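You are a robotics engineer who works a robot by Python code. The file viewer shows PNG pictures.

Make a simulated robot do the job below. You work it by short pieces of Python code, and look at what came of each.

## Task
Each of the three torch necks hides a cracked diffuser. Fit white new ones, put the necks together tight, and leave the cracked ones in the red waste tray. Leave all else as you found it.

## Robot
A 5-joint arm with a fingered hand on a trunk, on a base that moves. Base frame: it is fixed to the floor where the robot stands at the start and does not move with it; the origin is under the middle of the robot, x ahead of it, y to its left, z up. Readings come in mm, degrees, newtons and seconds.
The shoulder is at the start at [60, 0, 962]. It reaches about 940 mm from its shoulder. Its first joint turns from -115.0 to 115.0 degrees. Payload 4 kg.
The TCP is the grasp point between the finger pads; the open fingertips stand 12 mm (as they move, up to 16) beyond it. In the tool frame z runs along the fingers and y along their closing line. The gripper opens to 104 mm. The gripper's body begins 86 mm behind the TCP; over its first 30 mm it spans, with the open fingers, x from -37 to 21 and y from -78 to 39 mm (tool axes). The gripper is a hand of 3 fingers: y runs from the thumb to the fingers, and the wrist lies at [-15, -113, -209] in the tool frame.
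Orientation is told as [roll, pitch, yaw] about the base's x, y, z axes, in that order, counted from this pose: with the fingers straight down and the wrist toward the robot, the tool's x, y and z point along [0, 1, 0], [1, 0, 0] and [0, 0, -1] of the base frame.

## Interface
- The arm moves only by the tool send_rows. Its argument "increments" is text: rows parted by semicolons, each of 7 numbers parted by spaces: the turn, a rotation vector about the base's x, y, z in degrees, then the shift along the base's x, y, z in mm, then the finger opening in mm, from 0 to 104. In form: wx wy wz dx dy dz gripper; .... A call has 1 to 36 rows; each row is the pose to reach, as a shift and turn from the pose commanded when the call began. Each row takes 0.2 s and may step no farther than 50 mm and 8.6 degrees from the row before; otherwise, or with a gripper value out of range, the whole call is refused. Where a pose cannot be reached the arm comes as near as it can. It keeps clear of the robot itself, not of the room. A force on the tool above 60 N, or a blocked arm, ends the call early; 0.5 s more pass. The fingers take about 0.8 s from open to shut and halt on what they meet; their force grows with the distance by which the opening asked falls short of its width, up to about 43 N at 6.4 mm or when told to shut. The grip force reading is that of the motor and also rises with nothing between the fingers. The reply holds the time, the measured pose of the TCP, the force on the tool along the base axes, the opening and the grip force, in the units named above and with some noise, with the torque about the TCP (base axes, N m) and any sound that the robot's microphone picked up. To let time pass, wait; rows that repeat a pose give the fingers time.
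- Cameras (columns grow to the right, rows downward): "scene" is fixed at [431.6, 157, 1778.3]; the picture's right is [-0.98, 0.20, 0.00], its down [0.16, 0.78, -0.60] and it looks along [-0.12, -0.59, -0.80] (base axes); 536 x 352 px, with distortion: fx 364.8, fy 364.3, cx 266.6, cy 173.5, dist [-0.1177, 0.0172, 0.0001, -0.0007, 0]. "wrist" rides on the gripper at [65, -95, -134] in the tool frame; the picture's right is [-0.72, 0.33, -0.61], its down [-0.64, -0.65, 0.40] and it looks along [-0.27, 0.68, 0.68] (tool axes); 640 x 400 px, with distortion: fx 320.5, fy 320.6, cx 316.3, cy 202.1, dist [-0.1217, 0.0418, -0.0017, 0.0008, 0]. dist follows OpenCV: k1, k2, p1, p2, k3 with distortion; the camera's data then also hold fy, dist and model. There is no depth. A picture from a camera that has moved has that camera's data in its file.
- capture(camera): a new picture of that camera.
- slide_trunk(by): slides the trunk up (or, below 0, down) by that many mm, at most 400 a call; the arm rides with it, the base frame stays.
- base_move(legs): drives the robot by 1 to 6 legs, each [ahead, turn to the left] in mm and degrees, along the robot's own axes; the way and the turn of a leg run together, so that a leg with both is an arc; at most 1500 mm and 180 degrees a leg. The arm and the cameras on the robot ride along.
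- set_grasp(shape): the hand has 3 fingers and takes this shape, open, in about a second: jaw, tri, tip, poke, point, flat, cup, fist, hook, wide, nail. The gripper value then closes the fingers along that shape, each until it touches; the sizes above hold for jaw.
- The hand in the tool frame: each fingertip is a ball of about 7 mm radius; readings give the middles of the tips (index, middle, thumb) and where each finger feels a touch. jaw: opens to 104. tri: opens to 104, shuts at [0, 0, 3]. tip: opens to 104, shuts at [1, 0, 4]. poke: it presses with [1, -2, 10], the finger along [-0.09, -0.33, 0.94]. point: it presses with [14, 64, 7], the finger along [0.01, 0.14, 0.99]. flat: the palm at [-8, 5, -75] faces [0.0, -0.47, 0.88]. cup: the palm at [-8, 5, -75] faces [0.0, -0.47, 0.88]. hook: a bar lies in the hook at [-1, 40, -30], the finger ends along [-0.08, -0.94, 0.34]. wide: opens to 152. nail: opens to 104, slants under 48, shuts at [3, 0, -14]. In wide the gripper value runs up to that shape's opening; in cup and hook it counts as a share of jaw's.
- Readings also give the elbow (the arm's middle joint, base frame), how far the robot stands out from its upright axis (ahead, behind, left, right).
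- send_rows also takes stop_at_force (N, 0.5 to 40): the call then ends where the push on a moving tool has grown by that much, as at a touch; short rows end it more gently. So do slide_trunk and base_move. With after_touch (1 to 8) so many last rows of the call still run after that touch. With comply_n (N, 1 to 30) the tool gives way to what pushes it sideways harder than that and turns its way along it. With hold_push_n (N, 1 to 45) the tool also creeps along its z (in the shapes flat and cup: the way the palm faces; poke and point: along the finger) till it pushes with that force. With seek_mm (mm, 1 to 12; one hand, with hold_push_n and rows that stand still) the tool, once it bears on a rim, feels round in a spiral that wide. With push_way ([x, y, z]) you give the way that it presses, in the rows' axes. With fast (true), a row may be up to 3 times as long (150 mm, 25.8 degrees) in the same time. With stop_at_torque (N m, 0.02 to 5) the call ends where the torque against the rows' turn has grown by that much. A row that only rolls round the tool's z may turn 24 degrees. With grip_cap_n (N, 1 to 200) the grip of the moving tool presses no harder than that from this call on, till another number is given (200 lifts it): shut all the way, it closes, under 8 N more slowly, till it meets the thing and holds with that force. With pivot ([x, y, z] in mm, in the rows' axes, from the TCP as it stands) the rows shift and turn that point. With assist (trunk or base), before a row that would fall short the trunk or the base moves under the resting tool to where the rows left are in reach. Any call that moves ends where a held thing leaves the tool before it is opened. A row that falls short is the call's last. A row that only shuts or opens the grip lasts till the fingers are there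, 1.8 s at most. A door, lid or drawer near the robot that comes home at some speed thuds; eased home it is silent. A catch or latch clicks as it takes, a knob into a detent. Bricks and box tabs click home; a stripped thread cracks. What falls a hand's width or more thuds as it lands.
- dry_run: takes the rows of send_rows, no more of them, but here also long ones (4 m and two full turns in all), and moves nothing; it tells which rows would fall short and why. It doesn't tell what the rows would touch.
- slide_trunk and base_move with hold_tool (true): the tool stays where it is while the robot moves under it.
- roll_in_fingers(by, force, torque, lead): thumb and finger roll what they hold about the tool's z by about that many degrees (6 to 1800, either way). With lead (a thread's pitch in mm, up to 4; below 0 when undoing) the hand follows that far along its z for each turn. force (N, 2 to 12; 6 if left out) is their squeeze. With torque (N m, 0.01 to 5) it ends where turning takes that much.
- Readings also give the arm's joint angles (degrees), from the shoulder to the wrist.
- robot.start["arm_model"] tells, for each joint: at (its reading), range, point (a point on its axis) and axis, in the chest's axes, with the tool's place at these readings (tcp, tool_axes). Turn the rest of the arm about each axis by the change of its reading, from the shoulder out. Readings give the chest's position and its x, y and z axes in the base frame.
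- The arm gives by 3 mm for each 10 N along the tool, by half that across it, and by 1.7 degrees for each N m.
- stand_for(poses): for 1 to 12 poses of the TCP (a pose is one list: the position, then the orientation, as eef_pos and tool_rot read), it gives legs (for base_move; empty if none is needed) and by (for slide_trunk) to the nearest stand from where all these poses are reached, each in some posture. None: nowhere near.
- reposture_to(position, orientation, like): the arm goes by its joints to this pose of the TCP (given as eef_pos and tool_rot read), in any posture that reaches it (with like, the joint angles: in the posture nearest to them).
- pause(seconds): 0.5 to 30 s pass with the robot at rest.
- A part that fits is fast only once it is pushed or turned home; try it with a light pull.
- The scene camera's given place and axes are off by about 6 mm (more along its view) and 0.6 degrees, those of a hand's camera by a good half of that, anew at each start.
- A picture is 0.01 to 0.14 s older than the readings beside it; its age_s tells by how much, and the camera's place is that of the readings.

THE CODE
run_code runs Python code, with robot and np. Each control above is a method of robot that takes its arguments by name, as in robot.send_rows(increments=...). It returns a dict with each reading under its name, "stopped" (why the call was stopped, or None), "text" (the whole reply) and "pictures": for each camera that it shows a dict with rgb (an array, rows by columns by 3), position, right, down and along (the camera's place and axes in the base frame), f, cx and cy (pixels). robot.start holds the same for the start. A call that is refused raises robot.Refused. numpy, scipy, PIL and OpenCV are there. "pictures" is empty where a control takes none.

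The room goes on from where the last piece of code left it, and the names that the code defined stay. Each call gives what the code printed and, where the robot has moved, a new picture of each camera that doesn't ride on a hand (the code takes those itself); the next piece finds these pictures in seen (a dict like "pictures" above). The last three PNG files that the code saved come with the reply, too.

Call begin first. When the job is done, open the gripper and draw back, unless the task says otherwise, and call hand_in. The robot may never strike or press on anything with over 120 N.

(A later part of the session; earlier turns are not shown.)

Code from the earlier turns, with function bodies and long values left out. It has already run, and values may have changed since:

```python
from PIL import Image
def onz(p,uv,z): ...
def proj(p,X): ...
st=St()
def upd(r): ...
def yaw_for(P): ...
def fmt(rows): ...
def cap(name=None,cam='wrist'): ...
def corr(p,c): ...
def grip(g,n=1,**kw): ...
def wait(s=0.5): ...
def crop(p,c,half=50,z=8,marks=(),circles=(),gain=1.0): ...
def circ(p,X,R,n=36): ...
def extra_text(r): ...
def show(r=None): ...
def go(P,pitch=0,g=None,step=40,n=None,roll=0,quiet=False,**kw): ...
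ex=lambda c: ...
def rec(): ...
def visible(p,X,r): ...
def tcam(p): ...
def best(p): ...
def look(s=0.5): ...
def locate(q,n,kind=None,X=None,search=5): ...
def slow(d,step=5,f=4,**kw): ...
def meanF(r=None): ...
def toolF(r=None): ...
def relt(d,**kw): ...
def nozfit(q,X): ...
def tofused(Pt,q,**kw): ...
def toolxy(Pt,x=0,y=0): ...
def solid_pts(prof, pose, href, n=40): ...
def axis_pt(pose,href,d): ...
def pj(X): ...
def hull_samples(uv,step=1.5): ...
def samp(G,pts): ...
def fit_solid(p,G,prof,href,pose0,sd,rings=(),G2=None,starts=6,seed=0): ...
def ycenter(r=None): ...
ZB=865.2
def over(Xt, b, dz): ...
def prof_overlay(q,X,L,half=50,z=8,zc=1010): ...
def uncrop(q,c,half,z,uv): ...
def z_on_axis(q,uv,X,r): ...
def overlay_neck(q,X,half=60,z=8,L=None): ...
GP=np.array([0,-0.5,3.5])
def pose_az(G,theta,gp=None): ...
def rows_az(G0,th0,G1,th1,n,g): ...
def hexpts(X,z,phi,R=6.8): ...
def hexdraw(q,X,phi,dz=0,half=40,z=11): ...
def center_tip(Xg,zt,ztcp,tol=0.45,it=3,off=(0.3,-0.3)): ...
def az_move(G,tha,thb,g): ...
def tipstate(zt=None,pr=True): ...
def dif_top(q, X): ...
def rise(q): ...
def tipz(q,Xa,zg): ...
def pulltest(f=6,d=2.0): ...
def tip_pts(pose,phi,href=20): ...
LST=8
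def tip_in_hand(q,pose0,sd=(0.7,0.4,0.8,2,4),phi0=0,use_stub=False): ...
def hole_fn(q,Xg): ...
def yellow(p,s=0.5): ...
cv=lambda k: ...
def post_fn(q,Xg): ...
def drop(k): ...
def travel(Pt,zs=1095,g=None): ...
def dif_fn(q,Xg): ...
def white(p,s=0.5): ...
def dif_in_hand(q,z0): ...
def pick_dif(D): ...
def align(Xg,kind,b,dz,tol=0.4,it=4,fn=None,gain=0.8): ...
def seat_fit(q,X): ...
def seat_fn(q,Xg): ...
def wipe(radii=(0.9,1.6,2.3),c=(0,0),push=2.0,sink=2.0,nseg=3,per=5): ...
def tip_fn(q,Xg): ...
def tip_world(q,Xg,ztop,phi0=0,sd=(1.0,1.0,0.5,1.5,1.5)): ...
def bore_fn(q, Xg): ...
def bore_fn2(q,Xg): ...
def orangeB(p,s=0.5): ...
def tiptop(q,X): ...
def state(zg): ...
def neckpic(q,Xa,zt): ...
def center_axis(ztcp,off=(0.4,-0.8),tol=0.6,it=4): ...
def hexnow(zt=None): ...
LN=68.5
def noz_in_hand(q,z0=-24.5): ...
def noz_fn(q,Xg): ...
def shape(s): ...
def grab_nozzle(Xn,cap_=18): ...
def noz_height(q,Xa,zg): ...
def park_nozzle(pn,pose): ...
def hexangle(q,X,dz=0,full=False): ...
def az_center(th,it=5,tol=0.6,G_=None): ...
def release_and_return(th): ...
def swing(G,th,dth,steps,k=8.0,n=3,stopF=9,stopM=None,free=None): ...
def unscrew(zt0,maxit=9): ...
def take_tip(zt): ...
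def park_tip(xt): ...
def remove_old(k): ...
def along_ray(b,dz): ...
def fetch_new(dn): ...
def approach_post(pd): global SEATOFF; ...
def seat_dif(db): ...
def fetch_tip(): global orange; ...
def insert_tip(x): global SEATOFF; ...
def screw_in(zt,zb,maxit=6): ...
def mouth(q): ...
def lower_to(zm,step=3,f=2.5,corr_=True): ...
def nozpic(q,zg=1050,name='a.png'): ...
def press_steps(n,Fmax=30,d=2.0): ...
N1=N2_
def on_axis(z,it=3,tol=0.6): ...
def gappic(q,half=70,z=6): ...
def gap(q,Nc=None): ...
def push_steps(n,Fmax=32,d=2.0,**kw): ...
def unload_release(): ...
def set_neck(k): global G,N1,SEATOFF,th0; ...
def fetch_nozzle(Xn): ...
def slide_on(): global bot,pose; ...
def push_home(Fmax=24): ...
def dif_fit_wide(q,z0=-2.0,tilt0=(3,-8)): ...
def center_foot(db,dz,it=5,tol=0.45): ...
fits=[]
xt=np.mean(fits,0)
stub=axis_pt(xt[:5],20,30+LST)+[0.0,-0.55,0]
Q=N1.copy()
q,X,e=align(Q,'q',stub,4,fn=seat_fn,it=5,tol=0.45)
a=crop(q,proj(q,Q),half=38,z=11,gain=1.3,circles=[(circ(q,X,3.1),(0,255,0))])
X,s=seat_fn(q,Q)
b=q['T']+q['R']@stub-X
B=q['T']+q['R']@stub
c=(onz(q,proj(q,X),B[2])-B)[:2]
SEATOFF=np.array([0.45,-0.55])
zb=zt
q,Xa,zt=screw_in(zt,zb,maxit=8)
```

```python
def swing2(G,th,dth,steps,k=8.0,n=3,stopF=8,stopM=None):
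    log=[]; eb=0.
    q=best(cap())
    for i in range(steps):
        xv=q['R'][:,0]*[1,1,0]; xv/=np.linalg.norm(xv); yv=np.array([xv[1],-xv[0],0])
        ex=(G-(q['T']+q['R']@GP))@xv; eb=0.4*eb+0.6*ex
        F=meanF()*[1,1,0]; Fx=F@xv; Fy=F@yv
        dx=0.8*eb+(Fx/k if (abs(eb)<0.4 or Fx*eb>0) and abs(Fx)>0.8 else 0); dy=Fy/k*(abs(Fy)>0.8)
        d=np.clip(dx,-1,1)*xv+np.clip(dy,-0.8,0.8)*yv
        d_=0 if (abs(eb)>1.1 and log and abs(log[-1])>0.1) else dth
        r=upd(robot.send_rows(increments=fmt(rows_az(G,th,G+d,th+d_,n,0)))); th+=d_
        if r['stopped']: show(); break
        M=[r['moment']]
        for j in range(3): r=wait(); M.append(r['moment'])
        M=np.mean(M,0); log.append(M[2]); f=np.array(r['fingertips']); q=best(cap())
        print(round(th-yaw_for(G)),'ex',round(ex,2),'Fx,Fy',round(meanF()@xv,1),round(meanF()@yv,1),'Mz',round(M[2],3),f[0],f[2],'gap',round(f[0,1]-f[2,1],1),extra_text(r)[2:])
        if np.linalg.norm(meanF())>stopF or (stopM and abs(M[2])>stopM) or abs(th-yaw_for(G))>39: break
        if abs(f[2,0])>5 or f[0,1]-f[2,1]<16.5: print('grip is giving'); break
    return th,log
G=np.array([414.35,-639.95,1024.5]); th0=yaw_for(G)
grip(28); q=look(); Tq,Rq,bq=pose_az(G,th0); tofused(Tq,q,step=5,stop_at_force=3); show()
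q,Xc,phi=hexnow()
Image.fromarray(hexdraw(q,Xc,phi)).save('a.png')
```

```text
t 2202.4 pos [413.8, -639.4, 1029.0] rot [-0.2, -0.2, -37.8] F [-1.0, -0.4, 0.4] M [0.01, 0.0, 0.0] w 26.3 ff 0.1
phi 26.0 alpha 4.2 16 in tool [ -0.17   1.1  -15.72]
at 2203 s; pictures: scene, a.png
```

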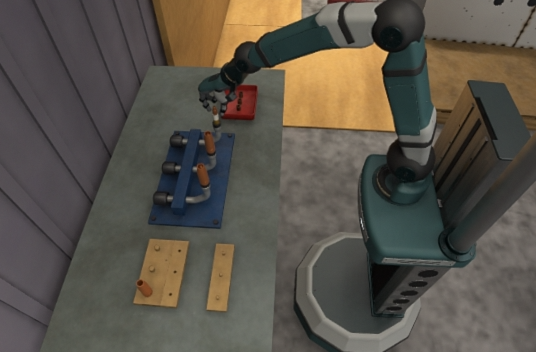

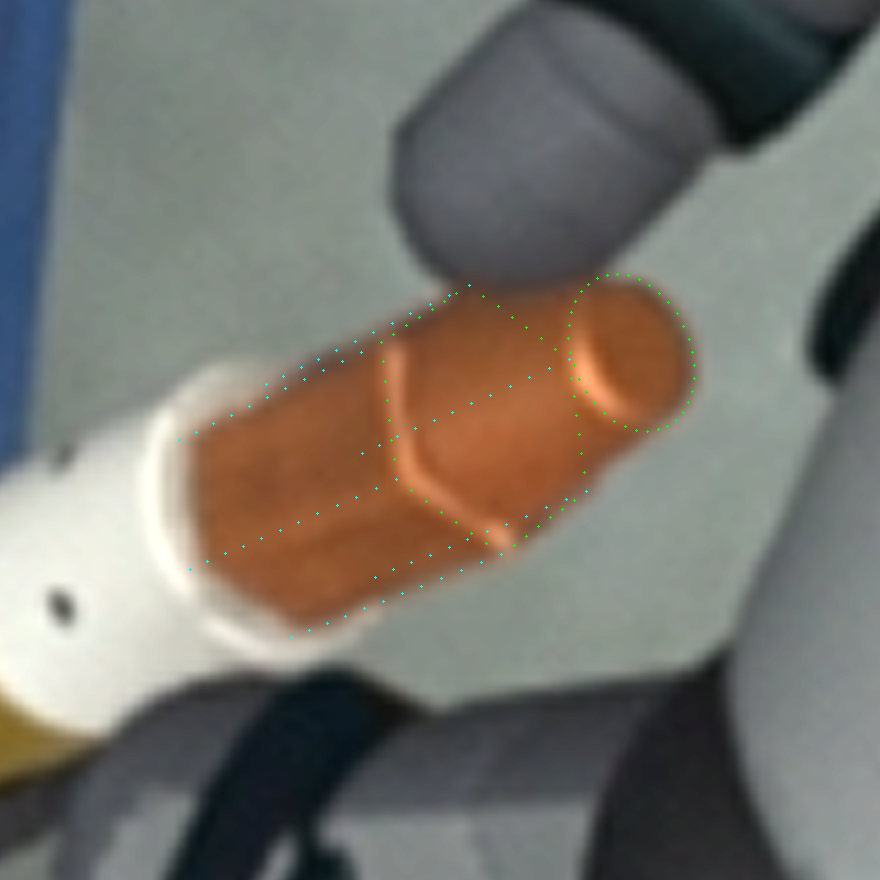

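```python
th=az_move(G,th0,th0+10,28)
q,err=az_center(th); print('err',err)
if err<0.9:
    grip(0,grip_cap_n=34); wait(); show(); print(st.r['fingertips'],toolF())
    f=np.array(st.r['fingertips'])
    if f[0,1]-f[2,1]>17 and abs(f[2,0])<4: th,log=swing2(G,th,-5,12,stopM=0.2)
```

```text
by pose [-0.08 -1.35  0.16] by picture [ 0.11 -0.97] 3.8 used [ 0.08 -1.1 ] [-7.2, -0.3, -27.9]
by pose [ 0.73 -0.    0.71] by picture [0.12 0.48] 3.8 used [0.36 0.14] [-7.2, -0.2, -27.9]
err 0.3891410826610409
t 2207.6 pos [414.7, -640.3, 1027.5] rot [-7.2, -0.3, -27.9] F [0.9, -1.5, -0.6] M [-0.06, -0.06, 0.01] w 4.2 ff 33.7 mean force: [0.58, -1.57, 0.14] touch: [[0.9, 5.7, 4.3], -, [0.0, -5.6, 2.1]]
[[0.9, 8.9, 3.4], [-9.3, -3.4, -57.0], [0.2, -11.5, 2.1]] [-1.12  1.25  0.01]
5 ex 0.64 Fx,Fy 2.1 -1.3 Mz -0.002 [0.8 7.9 3.3] [  0.2 -11.5   2.1] gap 19.4 []
0 ex 0.02 Fx,Fy 1.2 2.5 Mz 0.012 [0.3 8.8 3.6] [ -0.6 -10.9   2.1] gap 19.7 []
-5 ex -0.55 Fx,Fy 1.9 1.8 Mz 0.06 [0.3 8.8 3.6] [ -0.6 -10.9   2.1] gap 19.7 []
-10 ex -0.85 Fx,Fy 1.1 -0.7 Mz 0.078 [0.8 8.2 3.4] [  0.5 -11.8   2.1] gap 20.0 []
-15 ex -0.04 Fx,Fy 3.2 -0.8 Mz 0.098 [0.8 8.2 3.4] [  1.5 -11.3   1.5] gap 19.5 []
-20 ex 0.38 Fx,Fy -0.2 -0.9 Mz 0.082 [0.8 8.2 3.4] [  1.5 -11.3   1.5] gap 19.5 []
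-25 ex 1.52 Fx,Fy -1.4 -2.3 Mz 0.098 [0.8 8.2 3.4] [ -0.3 -10.3   1.3] gap 18.5 []
-30 ex 0.19 Fx,Fy -1.7 1.3 Mz 0.1 [1.  9.5 3.8] [ -0.9 -10.8   2.1] gap 20.3 []
-35 ex -0.67 Fx,Fy -0.7 0.5 Mz 0.12 [0.8 7.9 4.9] [ -0.6 -10.2   2.1] gap 18.1 []
-40 ex -0.33 Fx,Fy -1.8 0.1 Mz 0.112 [0.4 8.8 4.8] [ -0.6 -10.2   2.1] gap 19.0 []
at 2232 s; pictures: scene
```

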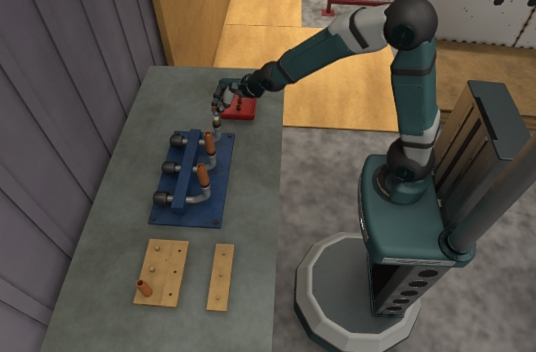

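```python
th=release_and_return(th); show()
q,Xc,phi=hexnow()
Image.fromarray(hexdraw(q,Xc,phi)).save('a.png')
```

```text
t 2233.3 pos [410.9, -640.2, 1026.4] rot [35.3, 0.1, -78.1] F [0.0, -0.1, -0.2] M [0.01, -0.01, -0.02] w 31.5 ff 0.2 mean force: [-0.42, -0.13, -0.73]
t 2235.8 pos [414.1, -639.3, 1027.6] rot [0.0, 0.2, -38.1] F [-0.6, 0.1, 0.1] M [0.02, -0.03, 0.0] w 31.4 ff 0.0
phi 56.0 alpha -25.8 16 in tool [  0.11   0.05 -16.04]
at 2236 s; pictures: scene, a.png
```

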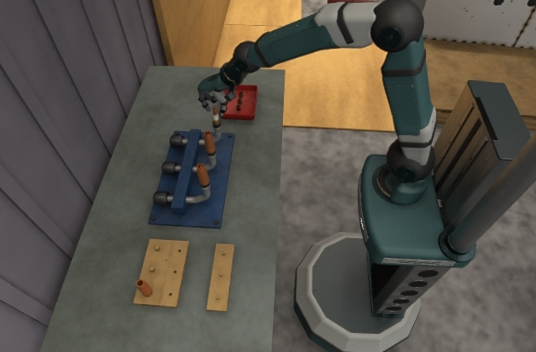

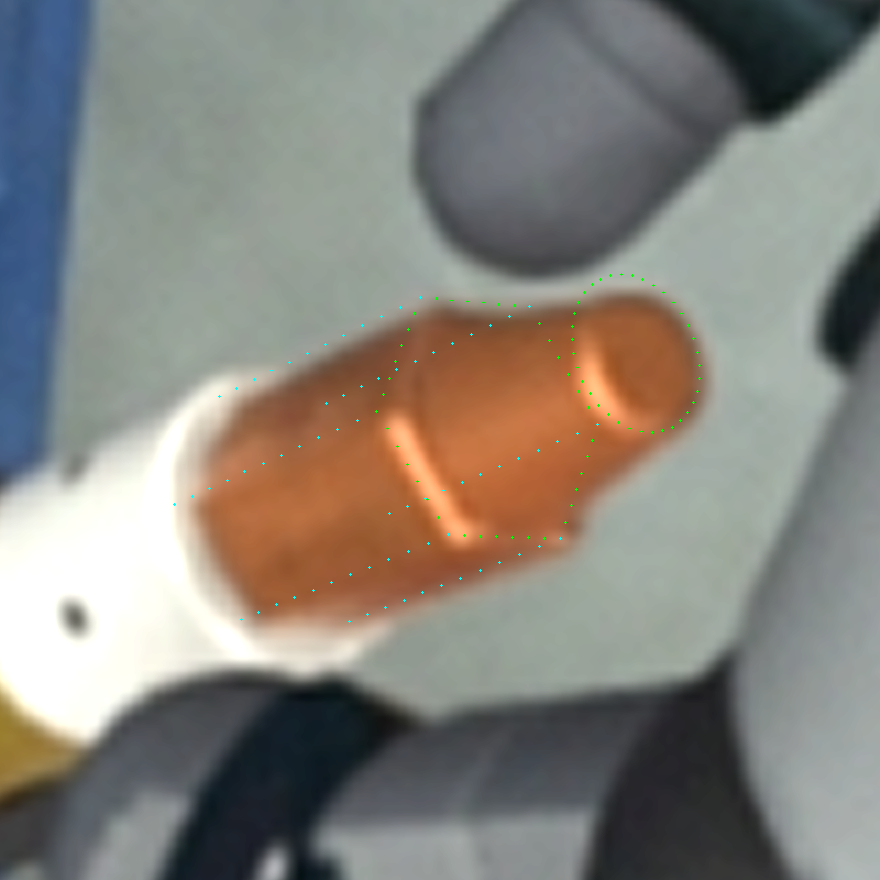

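```python
th=az_move(G,th0,th0+39,28)
q,err=az_center(th); print('err',err)
if err<0.9:
    grip(0,grip_cap_n=35); wait(); show(); print(st.r['fingertips'],toolF())
    f=np.array(st.r['fingertips'])
    if f[0,1]-f[2,1]>17 and abs(f[2,0])<4: th,log=swing2(G,th,-5,15,stopM=0.2)
```

```text
by pose [-0.04  0.59 -0.14] by picture [-1.05  0.85] 3.6 used [-0.62  0.54] [-32.5, 0.0, 0.7]
by pose [ 0.7   0.46 -0.35] by picture [0.02 0.76] 3.6 used [0.32 0.5 ] [-32.5, 0.0, 0.6]
err 0.5978426413220975
t 2242.7 pos [413.9, -637.9, 1027.3] rot [-32.5, 0.0, 0.6] F [-0.2, -1.2, 0.2] M [-0.01, -0.07, 0.02] w 5.4 ff 34.7 mean force: [0.03, -1.73, 0.11] touch: [[1.1, 6.1, 4.6], -, [0.0, -6.1, 3.3]]
[[1.0, 10.2, 4.4], [-7.8, -3.3, -54.8], [-0.2, -9.9, 2.4]] [-1.52  0.01  0.84]
34 ex 0.78 Fx,Fy -3.1 -0.5 Mz 0.0 [ 1.  10.2  4.4] [ -1.1 -10.1   2.3] gap 20.3 []
29 ex -1.53 Fx,Fy 1.1 -0.7 Mz 0.073 [1.7 8.7 4.7] [ -1.1 -10.1   2.3] gap 18.8 []
24 ex -0.72 Fx,Fy 1.4 -0.7 Mz 0.115 [1.7 8.7 4.7] [ -0.1 -11.1   2.7] gap 19.8 []
19 ex -0.22 Fx,Fy 1.6 -1.2 Mz 0.135 [1.7 8.7 4.7] [ -0.1 -11.2   4.1] gap 19.9 []
14 ex 0.55 Fx,Fy -0.3 -1.3 Mz 0.16 [1.7 8.7 4.7] [ 1.3 -9.9  2.2] gap 18.6 []
9 ex -0.31 Fx,Fy 0.6 -0.9 Mz 0.158 [1.7 8.7 4.7] [ 1.3 -9.9  2.2] gap 18.6 []
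4 ex -0.01 Fx,Fy 3.7 0.3 Mz 0.145 [1.7 8.7 4.7] [  1.1 -11.3   1.9] gap 20.0 []
4 ex 1.89 Fx,Fy 1.2 0.1 Mz 0.132 [1.7 8.7 4.7] [  1.1 -11.3   1.9] gap 20.0 []
4 ex 1.56 Fx,Fy -0.9 -0.5 Mz 0.088 [1.7 8.7 4.7] [  1.1 -11.3   1.9] gap 20.0 []
-1 ex 0.92 Fx,Fy -1.8 -0.6 Mz 0.135 [1.7 8.7 4.7] [-0.2 -8.9  2.1] gap 17.6 []
-6 ex -0.91 Fx,Fy -0.5 -1.8 Mz 0.165 [1.7 8.7 4.7] [-0.2 -8.9  2.1] gap 17.6 []
-11 ex -0.43 Fx,Fy -0.3 -1.7 Mz 0.198 [1.7 8.7 4.7] [-0.2 -8.9  2.1] gap 17.6 []
-16 ex -1.26 Fx,Fy -0.6 -0.3 Mz 0.205 [ 1.2 10.   4.1] [-0.2 -8.9  2.1] gap 18.9 []
at 2275 s; pictures: scene
```

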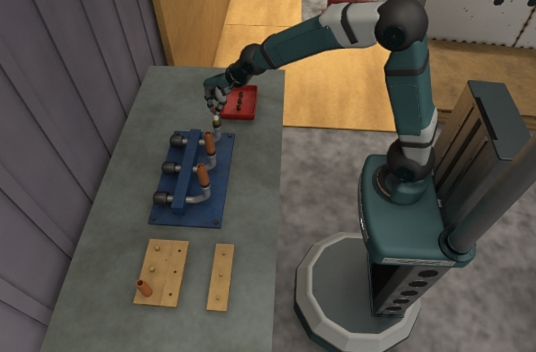

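```python
Ms=[wait()['moment'][2] for i in range(6)]; print(Ms,np.mean(Ms))
th=release_and_return(th); show()
q,Xc,phi=hexnow(); q,Xa,zt=state(1043.6)
Image.fromarray(neckpic(q,Xa,zt)).save('a.png')
```

```text
[0.19, 0.2, 0.19, 0.22, 0.17, 0.25] 0.20333333333333337
t 2279.3 pos [413.6, -640.1, 1026.3] rot [11.4, 0.1, -54.3] F [0.7, -0.2, -0.7] M [0.02, 0.0, 0.0] w 29.0 ff 0.2 mean force: [-0.36, -0.08, -0.07]
t 2280.5 pos [414.5, -639.6, 1026.7] rot [0.3, -0.1, -38.6] F [-0.4, -0.1, 0.5] M [-0.02, 0.0, 0.0] w 29.0 ff 0.2
phi 30.0 alpha 8.2 10 in tool [ -0.54   0.97 -15.17]
axis [ 414.12 -639.69] in tool [-0.61  0.03] tip z 1043.81 lat -0.26 scores 2.8 3.8 TCP z 1028.5
at 2282 s; pictures: scene, a.png
```

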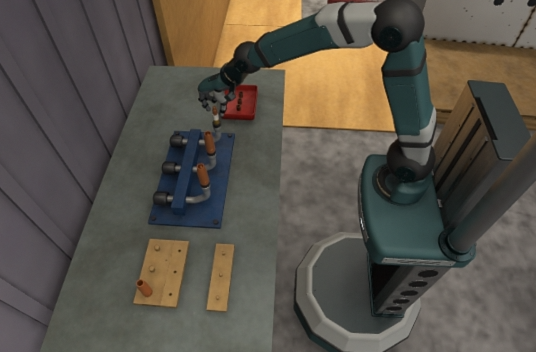

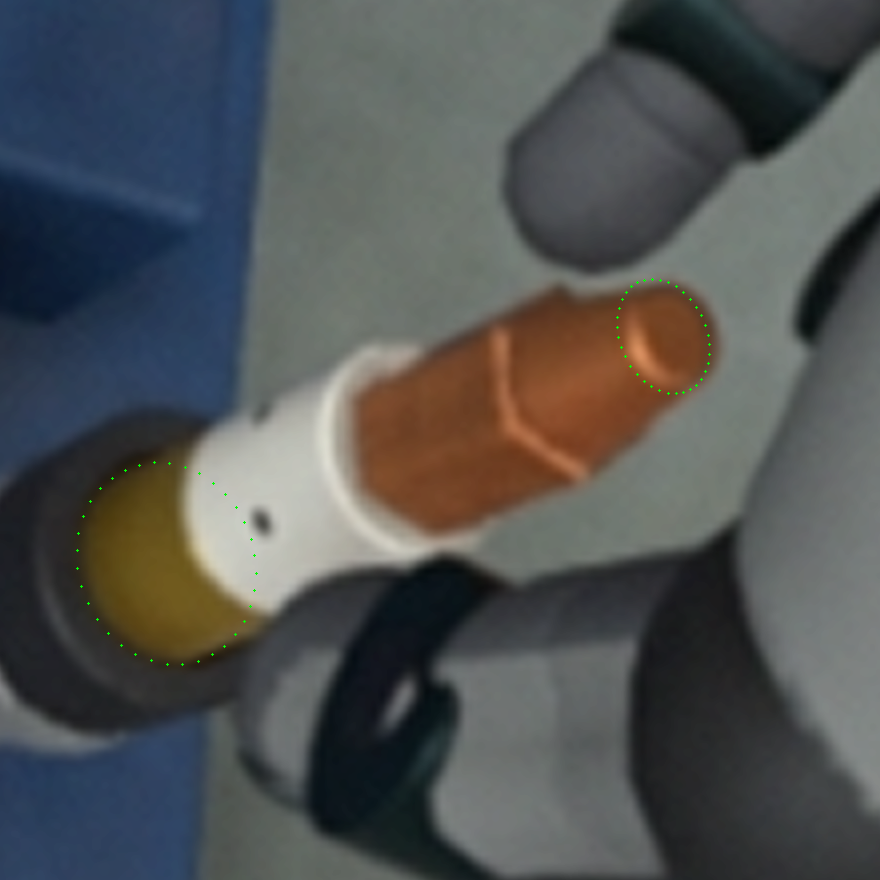

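```python
st.roll=0; st.pitch=0
slow([0,0,35],step=7,f=3); go([414,-636,1110],step=20,quiet=True)
shape('tri'); grip(44)
pose=fetch_nozzle(np.array([657.7,-198.5,ZB+LN]))
```

```text
t 2293.0 pos [656.0, -197.4, 957.4] rot [0.0, -0.1, 8.3] F [0.3, -0.4, 0.0] M [-0.01, 0.0, 0.04] w 42.4 ff 0.0
target-part [ -0.26  -2.89 -24.28] score 3.6 X-Xg [-0.19 -1.12  0.  ]
target-part [ -1.12   1.48 -16.73] score 4.1 X-Xg [-1.4  -0.21  0.  ]
target-part [  0.49  -0.19 -17.22] score 3.7 X-Xg [ 0.28 -0.31  0.  ]
t 2298.5 pos [657.3, -198.6, 908.3] rot [0.4, 0.2, 7.7] F [0.7, -0.1, -0.6] M [-0.01, -0.02, -0.01] w 42.4 ff 0.0 mean force: [-0.09, 0.31, 0.27]
top in tool [ -0.4    0.83 -25.27]
t 2301.2 pos [657.0, -199.1, 908.9] rot [0.4, 0.2, 7.7] F [0.0, 0.2, -0.5] M [0.01, 0.0, -0.01] w 15.8 ff 9.4 mean force: [0.32, -0.09, -0.35] touch: [[5.5, 10.2, 3.9], [-5.0, 11.5, 4.1], [0.6, -11.2, 2.8]]
[-0.13  0.31  0.35] [[8.9, 13.8, 3.6], [-9.1, 15.9, 4.4], [0.3, -16.3, 2.9]]
t 2303.4 pos [657.9, -199.6, 926.8] rot [0.3, 0.2, 7.7] F [0.1, 0.2, -0.8] M [0.0, 0.05, -0.01] w 13.7 ff 12.8 touch: [[5.3, 11.5, 4.1], [-5.2, 11.7, 4.5], [0.5, -11.4, 2.7]]
t 2305.4 pos [657.6, -198.8, 950.4] rot [0.4, 0.2, 7.7] F [0.4, 0.0, -1.9] M [0.0, 0.03, -0.01] w 13.7 ff 13.3 mean force: [-0.21, 0.07, -1.35] touch: [[5.6, 11.5, 4.5], [-5.0, 11.0, 3.7], [1.1, -10.7, 3.0]]
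tips centre [-0.55  1.71 16.44] pose [-0.31  1.26  4.68  0.68 -0.8 ] score -548 top [  0.08   1.59 -23.32] bottom [-0.88  0.79 45.17]
at 2305 s; pictures: scene, a.png
```

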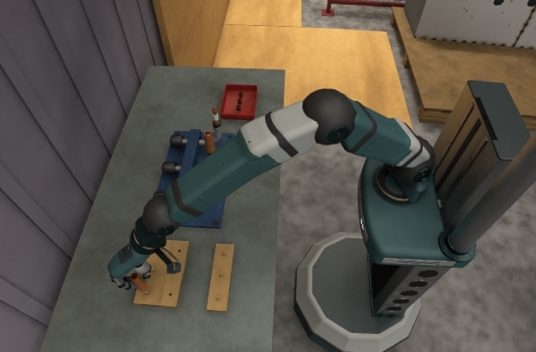

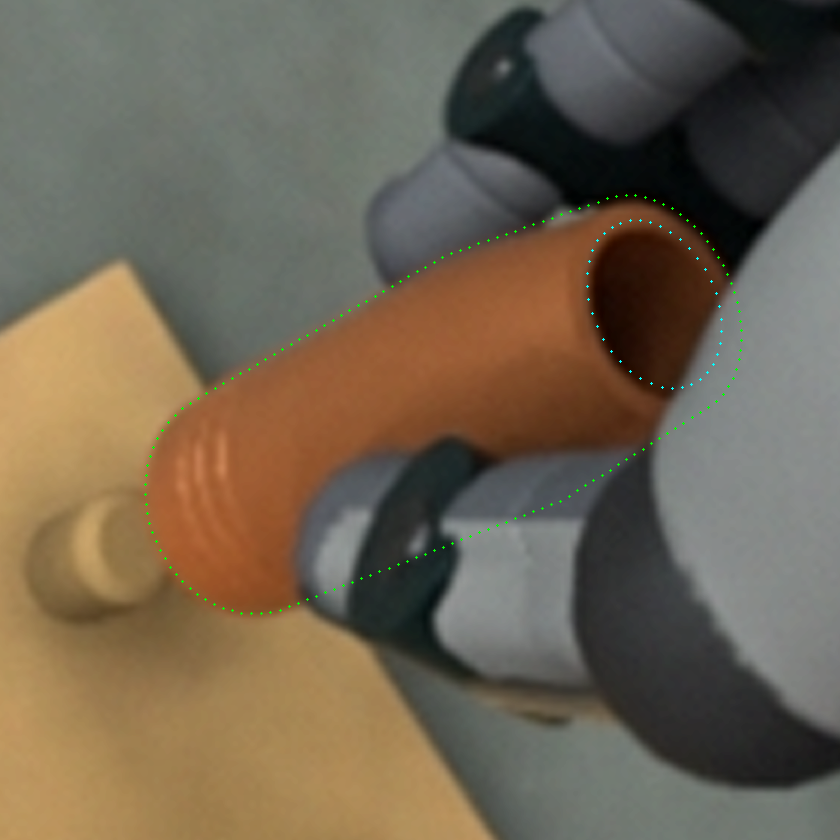

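```python
N1=np.array([414.35,-639.9,1014.7]); print(slide_on())
```

```text
t 2311.6 pos [413.2, -643.3, 1109.8] rot [-0.2, 0.0, -38.1] F [0.3, -0.2, -1.3] M [0.02, 0.0, 0.0] w 13.6 ff 12.9 touch: [[6.0, 9.7, 4.2], [-5.0, 12.1, 4.2], [-0.4, -11.1, 2.8]]
tips centre [-1.84  1.19 16.23] pose [-0.71  1.27  4.59  0.22 -0.97] score -629 top [ -0.24   1.38 -23.41] bottom [-1.39  1.11 45.08]
mouth [   0.18    0.05 1039.09] F [ 0.04  0.1  -1.04] None
mouth [  -0.5     0.93 1020.71] F [ 0.15  0.32 -1.16] None
tips centre [-1.84  1.19 16.23] pose [-0.65  1.1   4.31  0.05 -0.83] score -651 top [ -0.25   1.13 -23.68] bottom [-1.24  1.07 44.81]
axis-mouth [-0.97 -0.12]
mouth [  -1.3     0.78 1009.33] F [ 0.31 -0.39 -1.2 ] None
t 2325.6 pos [414.0, -637.6, 1034.2] rot [-0.1, 0.0, -38.0] F [1.4, 0.0, -1.1] M [-0.03, -0.06, 0.0] w 15.3 ff 12.6 touch: [[5.8, 9.9, 3.0], [-6.0, 12.9, 5.7], [-0.2, -11.8, 3.5]] stopped in row 21: the force on the tool changed by as much as was asked; the commanded pose now lies on the row's line, as far along as the tool got
mouth [ -0.39   0.59 989.14] F [ 0.94 -0.49 -1.25] stopped in row 21: the force on the tool changed by as much as was asked; the commanded pose now lies on the row's line, as far along as the tool got
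gap [986.2 965.8  20.2]
True
at 2326 s; pictures: scene, b.png, a.png
```

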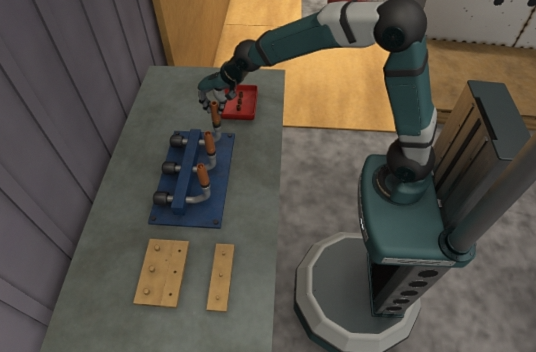

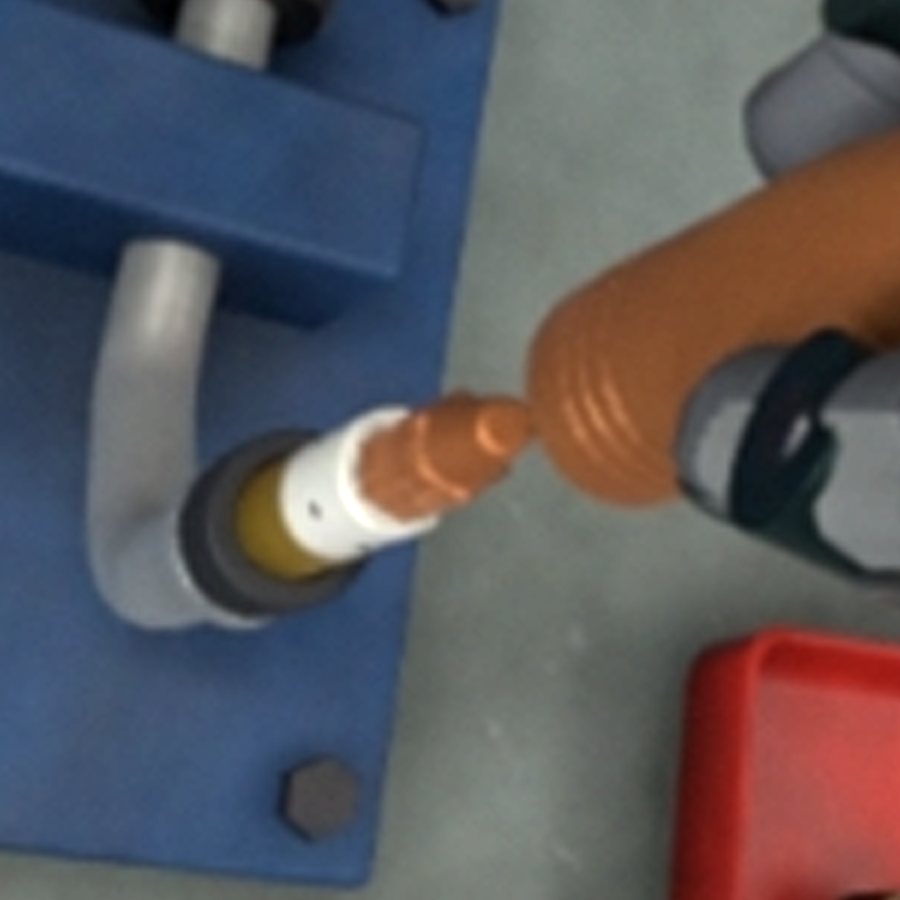

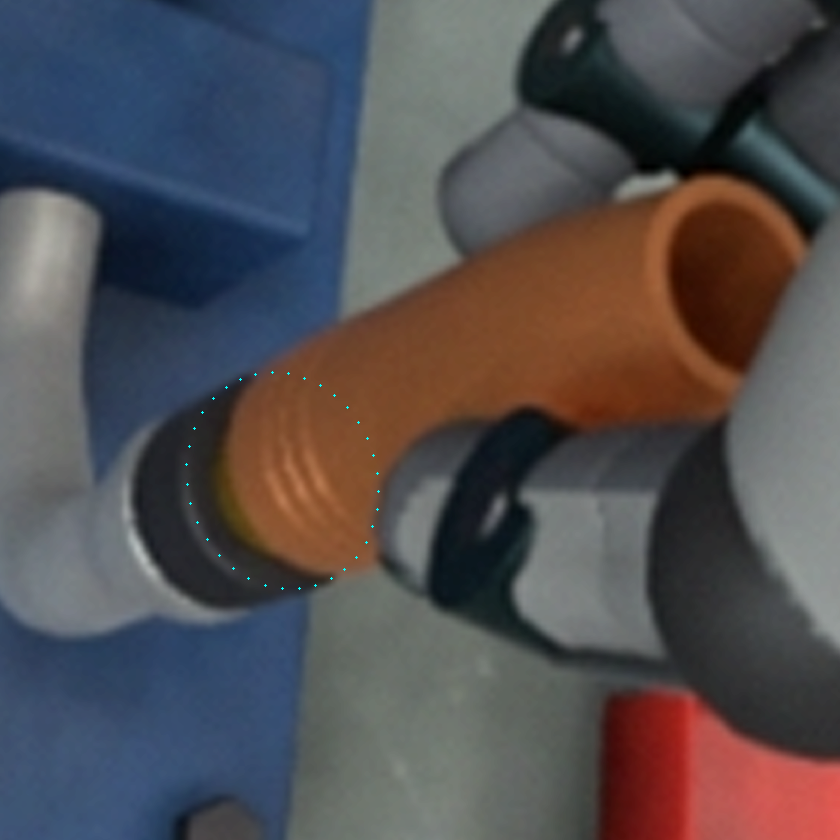

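```python
q=push_home(Fmax=21)
```

```text
[ 413.45 -637.11 1033.29] [ 1.2  -0.53  3.02] 12.7 gap [985.6 965.   21. ] []
[ 413.87 -637.25 1032.2 ] [ 0.83 -0.66  4.3 ] 12.8 gap [986.2 965.6  20.6] []
[ 414.32 -636.6  1030.08] [ 0.84 -0.35  3.6 ] 12.8 gap [984.  964.4  19.6] []
[ 414.17 -637.2  1029.33] [-0.1   0.01  5.99] 12.9 gap [984.  964.6  19.4] []
to axis [ 1.45 -2.27 -5.26]
to axis [ 0.52 -0.64  1.79]
to axis [-0.17  0.28 -1.72]
to axis [-0.66 -0.5  -0.45]
t 2342.2 pos [414.3, -640.0, 1024.5] rot [-0.3, -0.2, -38.0] F [-2.0, -2.9, 0.7] M [-0.16, -0.02, -0.03] w 11.2 ff 40.0 mean force: [-2.6, -3.17, 0.82] touch: [[6.8, 11.5, 4.2], [-6.2, 8.1, 8.8], [2.4, -11.0, 2.8]]
[[9.8, 13.2, 3.5], [-10.1, 11.3, 3.8], [1.6, -15.7, 2.4]] [-4.1  -0.09 -0.8 ]
[ 412.9  -640.57 1024.25] [-1.88 -1.71  6.02] 40.0 gap [983.  963.2  19.8] []
[ 413.68 -641.45 1024.21] [-0.63  1.05  9.5 ] 39.7 gap [984.8 965.4  19.4] []
[ 413.76 -641.1  1023.33] [ 0.05 -0.89 12.5 ] 40.1 gap [983.6 964.8  18.6] []
[ 413.95 -641.21 1021.97] [-1.97  1.34 16.94] 39.9 gap [982.4 964.2  18. ] []
[ 413.9  -641.56 1018.09] [-1.5   0.35 14.29] 40.1 gap [979.4 965.4  13.8] ['heard: snap']
[ 413.44 -641.23 1017.52] [-2.5   0.62 17.87] 40.2 gap [978.2 964.6  13.6] []
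[ 413.31 -641.46 1017.72] [-0.91  0.6  21.48] 39.7 gap [979.  965.6  13.4] []
at 2350 s; pictures: scene, a.png
```

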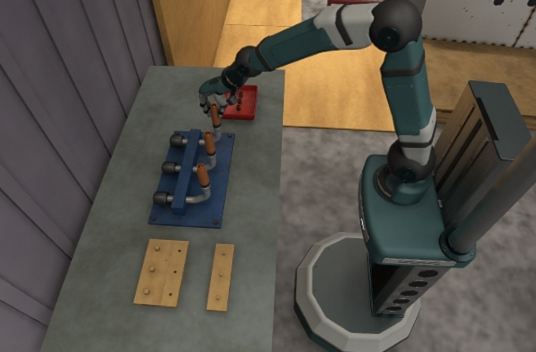

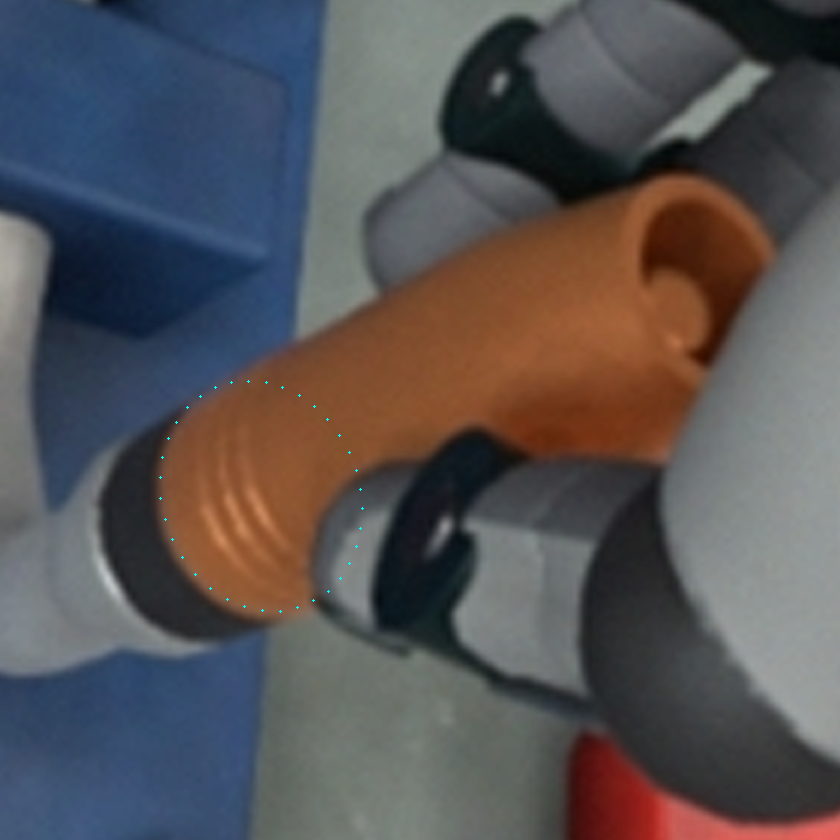

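```python
q=unload_release()
def tip_in_ring(q):
    (z,lat),s=noz_height(q,N1,1048.4); Xr,s=noz_fn(q,np.r_[N1[:2],1048.4])
    return Xr
views=[]
for k in (3,2,1):
    set_neck(k); travel(np.r_[N1[:2],1075],zs=1092); q=on_axis(1075,it=2)
    Xr=tip_in_ring(q); print(k,'top-axis (tool)',q['R'].T@(Xr-np.r_[N1[:2],1048.4]),'gap',gap(q))
    views.append(crop(q,proj(q,np.r_[N1[:2],1018]),half=55,z=6,gain=1.7))
Image.fromarray(np.hstack(views)).save('a.png')
```

```text
[413.3, -641.2, 1017.6] [ 0.05 -2.47 11.71]
[413.0, -641.1, 1018.0] [ 0.13 -0.49  3.86]
t 2354.5 pos [412.8, -642.1, 1018.5] rot [-0.2, -0.7, -38.0] F [-0.1, -0.5, 0.0] M [-0.02, -0.01, 0.01] w 44.7 ff 0.1 mean force: [0.62, 1.07, -0.1]
t 2357.8 pos [413.3, -640.3, 1073.5] rot [-0.2, 0.0, -38.0] F [0.2, 0.1, -0.4] M [0.01, 0.02, 0.01] w 44.8 ff 0.1 mean force: [-0.2, -0.47, 0.1]
nozzle top z 1049.32 lat -0.5147340137978761 score 4.4
gap [979.6 967.2  12.6]
t 2359.6 pos [414.9, -640.2, 1075.9] rot [-0.2, -0.3, -37.8] F [0.7, 0.8, 1.0] M [0.01, 0.02, -0.01] w 44.7 ff 0.1
to axis [ 1.57 -0.2  -0.92]
to axis [ 0.42 -0.55 -0.3 ]
to axis [-1.96  0.01 -0.23]
3 top-axis (tool) [0.14 0.09 0.  ] gap [978.6 966.   12.6]
t 2364.9 pos [444.0, -533.5, 1073.0] rot [0.1, -0.1, -26.7] F [-0.6, -0.6, -0.2] M [0.01, -0.01, -0.02] w 44.7 ff 0.0
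to axis [ 0.8  -0.58  1.71]
to axis [-1.36 -0.57 -0.27]
to axis [-0.2  1.3 -1. ]
2 top-axis (tool) [-0.37  0.08  0.  ] gap [979.6 966.6  12.8]
t 2370.2 pos [473.4, -424.5, 1075.3] rot [0.1, 0.0, -14.4] F [0.0, -0.8, 0.5] M [-0.04, 0.01, -0.02] w 44.7 ff 0.1
to axis [ 0.02 -2.21  0.16]
to axis [ 0.48  0.04 -0.89]
1 top-axis (tool) [ 1.81  0.37 -0.  ] gap [978.6 966.2  12.2]
at 2372 s; pictures: scene, a.png
```

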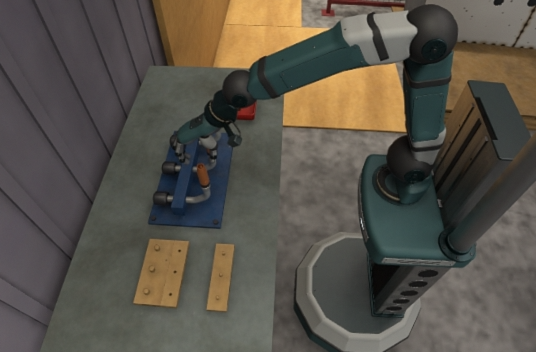

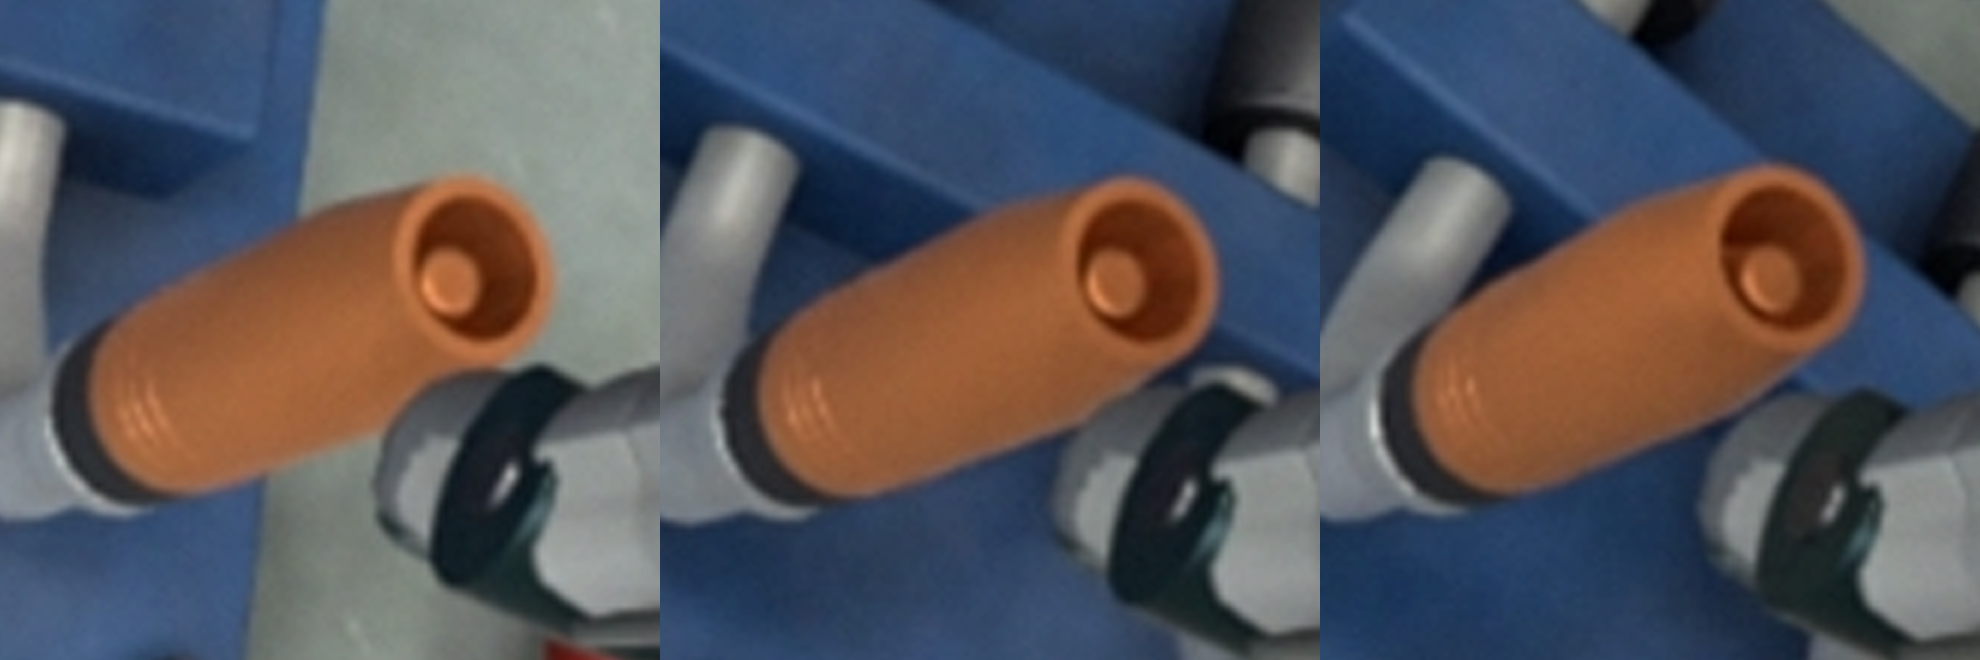

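```python
q=on_axis(1031)
grip(0,grip_cap_n=14); wait(); wait(); show(); print(st.r['fingertips'],toolF())
def top_off(q):
    Xr,s=noz_fn(q,np.r_[N1[:2],1048.4]); return q['R'].T@(Xr-np.r_[N1[:2],1048.4]),s
for i in range(4):
    q=look(); o,s=top_off(q); print('top-axis',o,round(s,1),'F',toolF())
    if abs(o[0])<0.5 or np.linalg.norm(meanF()[:2])>5.5: break
    relt([-np.clip(o[0],-1.0,1.0),0,0.8])
Image.fromarray(gappic(q)).save('b.png')
q=unload_release(); print(top_off(q))
```

```text
to axis [  0.48   0.04 -44.95]
to axis [0.3  1.56 0.19]
to axis [0.23 0.92 0.11]
to axis [-0.59 -0.72 -0.53]
t 2380.1 pos [473.3, -425.9, 1030.8] rot [0.1, 0.1, -14.4] F [-0.4, -1.6, 0.5] M [-0.05, -0.02, 0.02] w 15.9 ff 9.6 mean force: [-1.26, -0.17, 0.15] touch: [[5.5, 10.7, 3.9], [-6.5, 11.4, 3.9], [1.7, -12.2, 4.4]]
[[9.6, 13.5, 3.9], [-9.1, 14.0, 4.0], [0.5, -16.6, 3.3]] [-0.48 -1.18 -0.15]
top-axis [0.77 0.3  0.  ] 3.2 F [-1.27 -0.8   0.02]
top-axis [ 1.04 -0.26 -0.  ] 3.0 F [ 0.55 -0.38 -1.64]
top-axis [-0.09 -0.66 -0.  ] 2.8 F [ 1.    0.44 -2.52]
t 2383.8 pos [472.3, -428.9, 1029.4] rot [0.0, 0.0, -14.5] F [0.3, -0.1, -0.1] M [0.0, 0.01, -0.01] w 44.6 ff 0.2 mean force: [0.24, 0.22, 0.92]
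t 2386.5 pos [472.0, -428.1, 1075.2] rot [0.0, 0.0, -14.5] F [-0.4, -0.8, 0.1] M [0.0, -0.04, 0.01] w 44.5 ff 0.1 mean force: [-0.1, -0.22, 0.16]
nozzle top z 1047.6 lat -0.5386845586761787 score 5.6
gap [978.4 965.8  12.4]
(array([-0.13, -0.77,  0.  ]), np.float64(5.6148162664717205))
at 2387 s; pictures: scene, b.png, a.png
```

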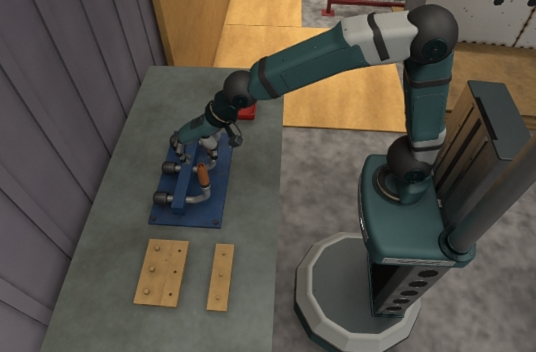

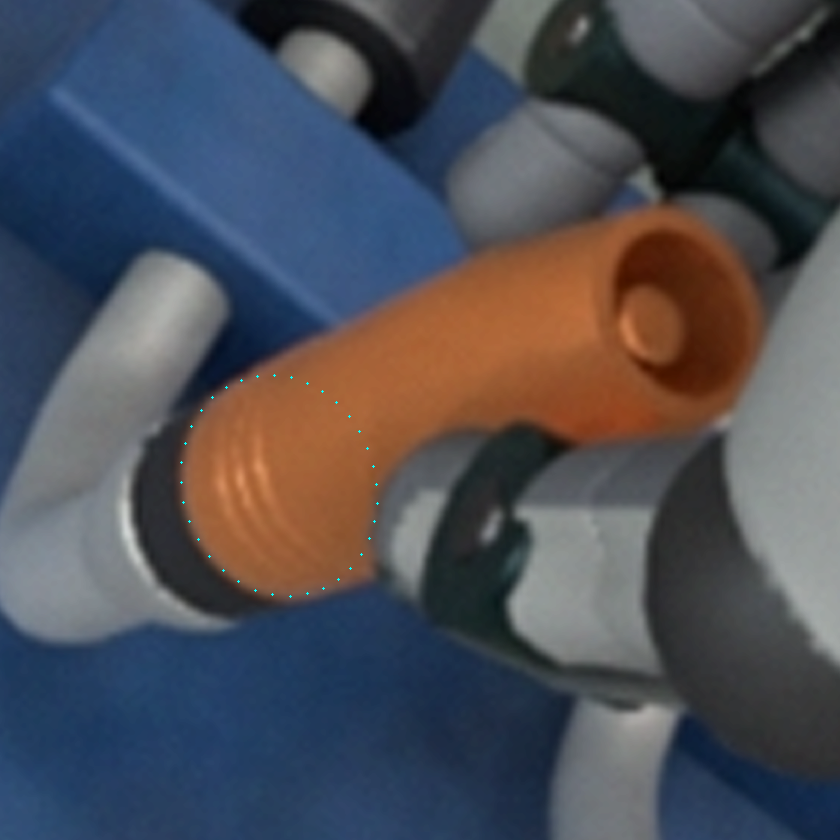

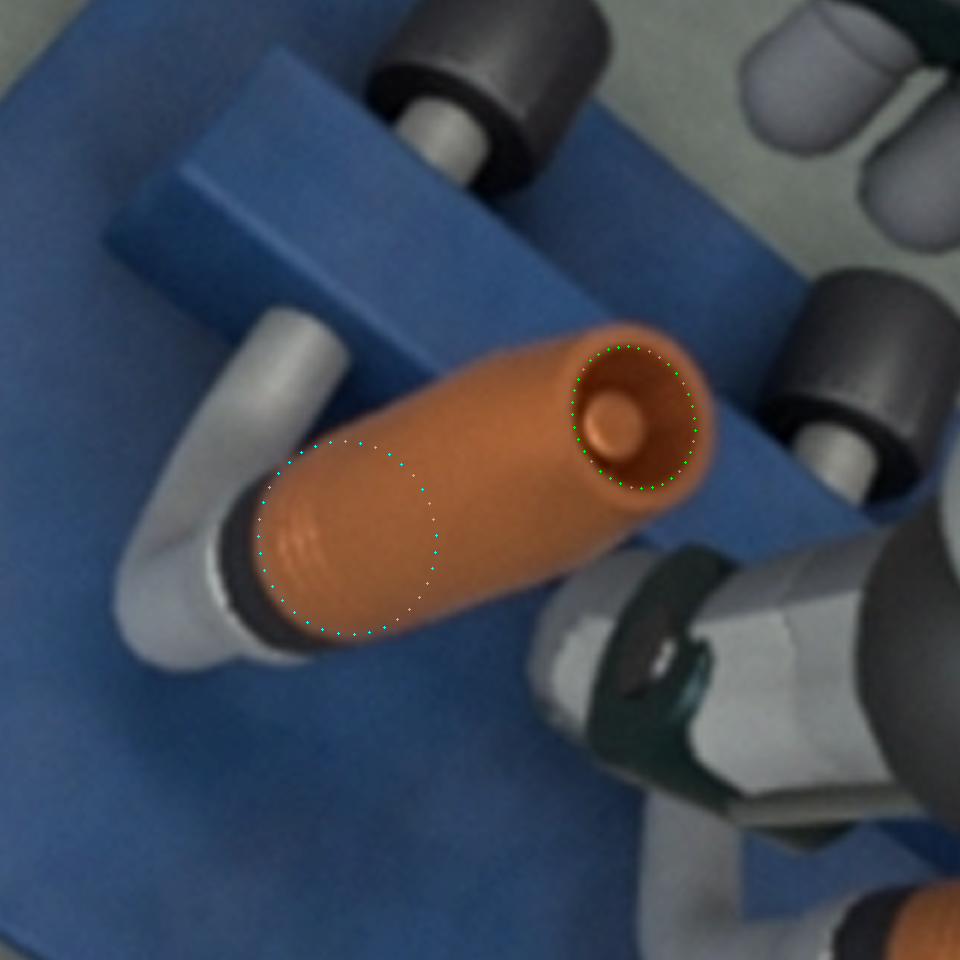

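```python
p0=st.r['eef_pos']; go([p0[0],p0[1],1130],step=25,quiet=True)
go([330,-700,1130],step=30,quiet=True); q=look(); a=q['rgb']
go([380,-330,1160],step=30,quiet=True); q=look(); b=q['rgb']
go([300,-420,1200],step=30,g=104); grip(104,n=3); wait(1.0); show()
Image.fromarray(a).resize((1280,800),Image.LANCZOS).save('a.png'); Image.fromarray(b).resize((1280,800),Image.LANCZOS).save('b.png')
sc=robot.capture(camera='scene')['pictures']['scene']['rgb']; s0=robot.start['pictures']['scene']['rgb']
Image.fromarray(np.hstack([s0[50:330,110:300],sc[50:330,110:300]])).resize((1330,980),Image.LANCZOS).save('c.png')
```

```text
t 2396.1 pos [369.3, -343.2, 1165.6] rot [-0.1, 0.2, -6.4] F [0.2, -0.5, -0.6] M [-0.01, 0.0, 0.02] w 103.1 ff 0.0 out of reach, approached as far as the arm can: row 1 (row 1: joint 2 at its end (1 is at the shoulder); short by 8.0 mm and 1.0 degrees)
t 2397.8 pos [369.5, -343.2, 1165.5] rot [-0.1, 0.2, -6.4] F [0.0, -0.1, -0.6] M [-0.02, 0.03, 0.0] w 103.1 ff 0.0 mean force: [0.24, 0.22, -0.07]
at 2398 s; pictures: scene, a.png, b.png, c.png
```

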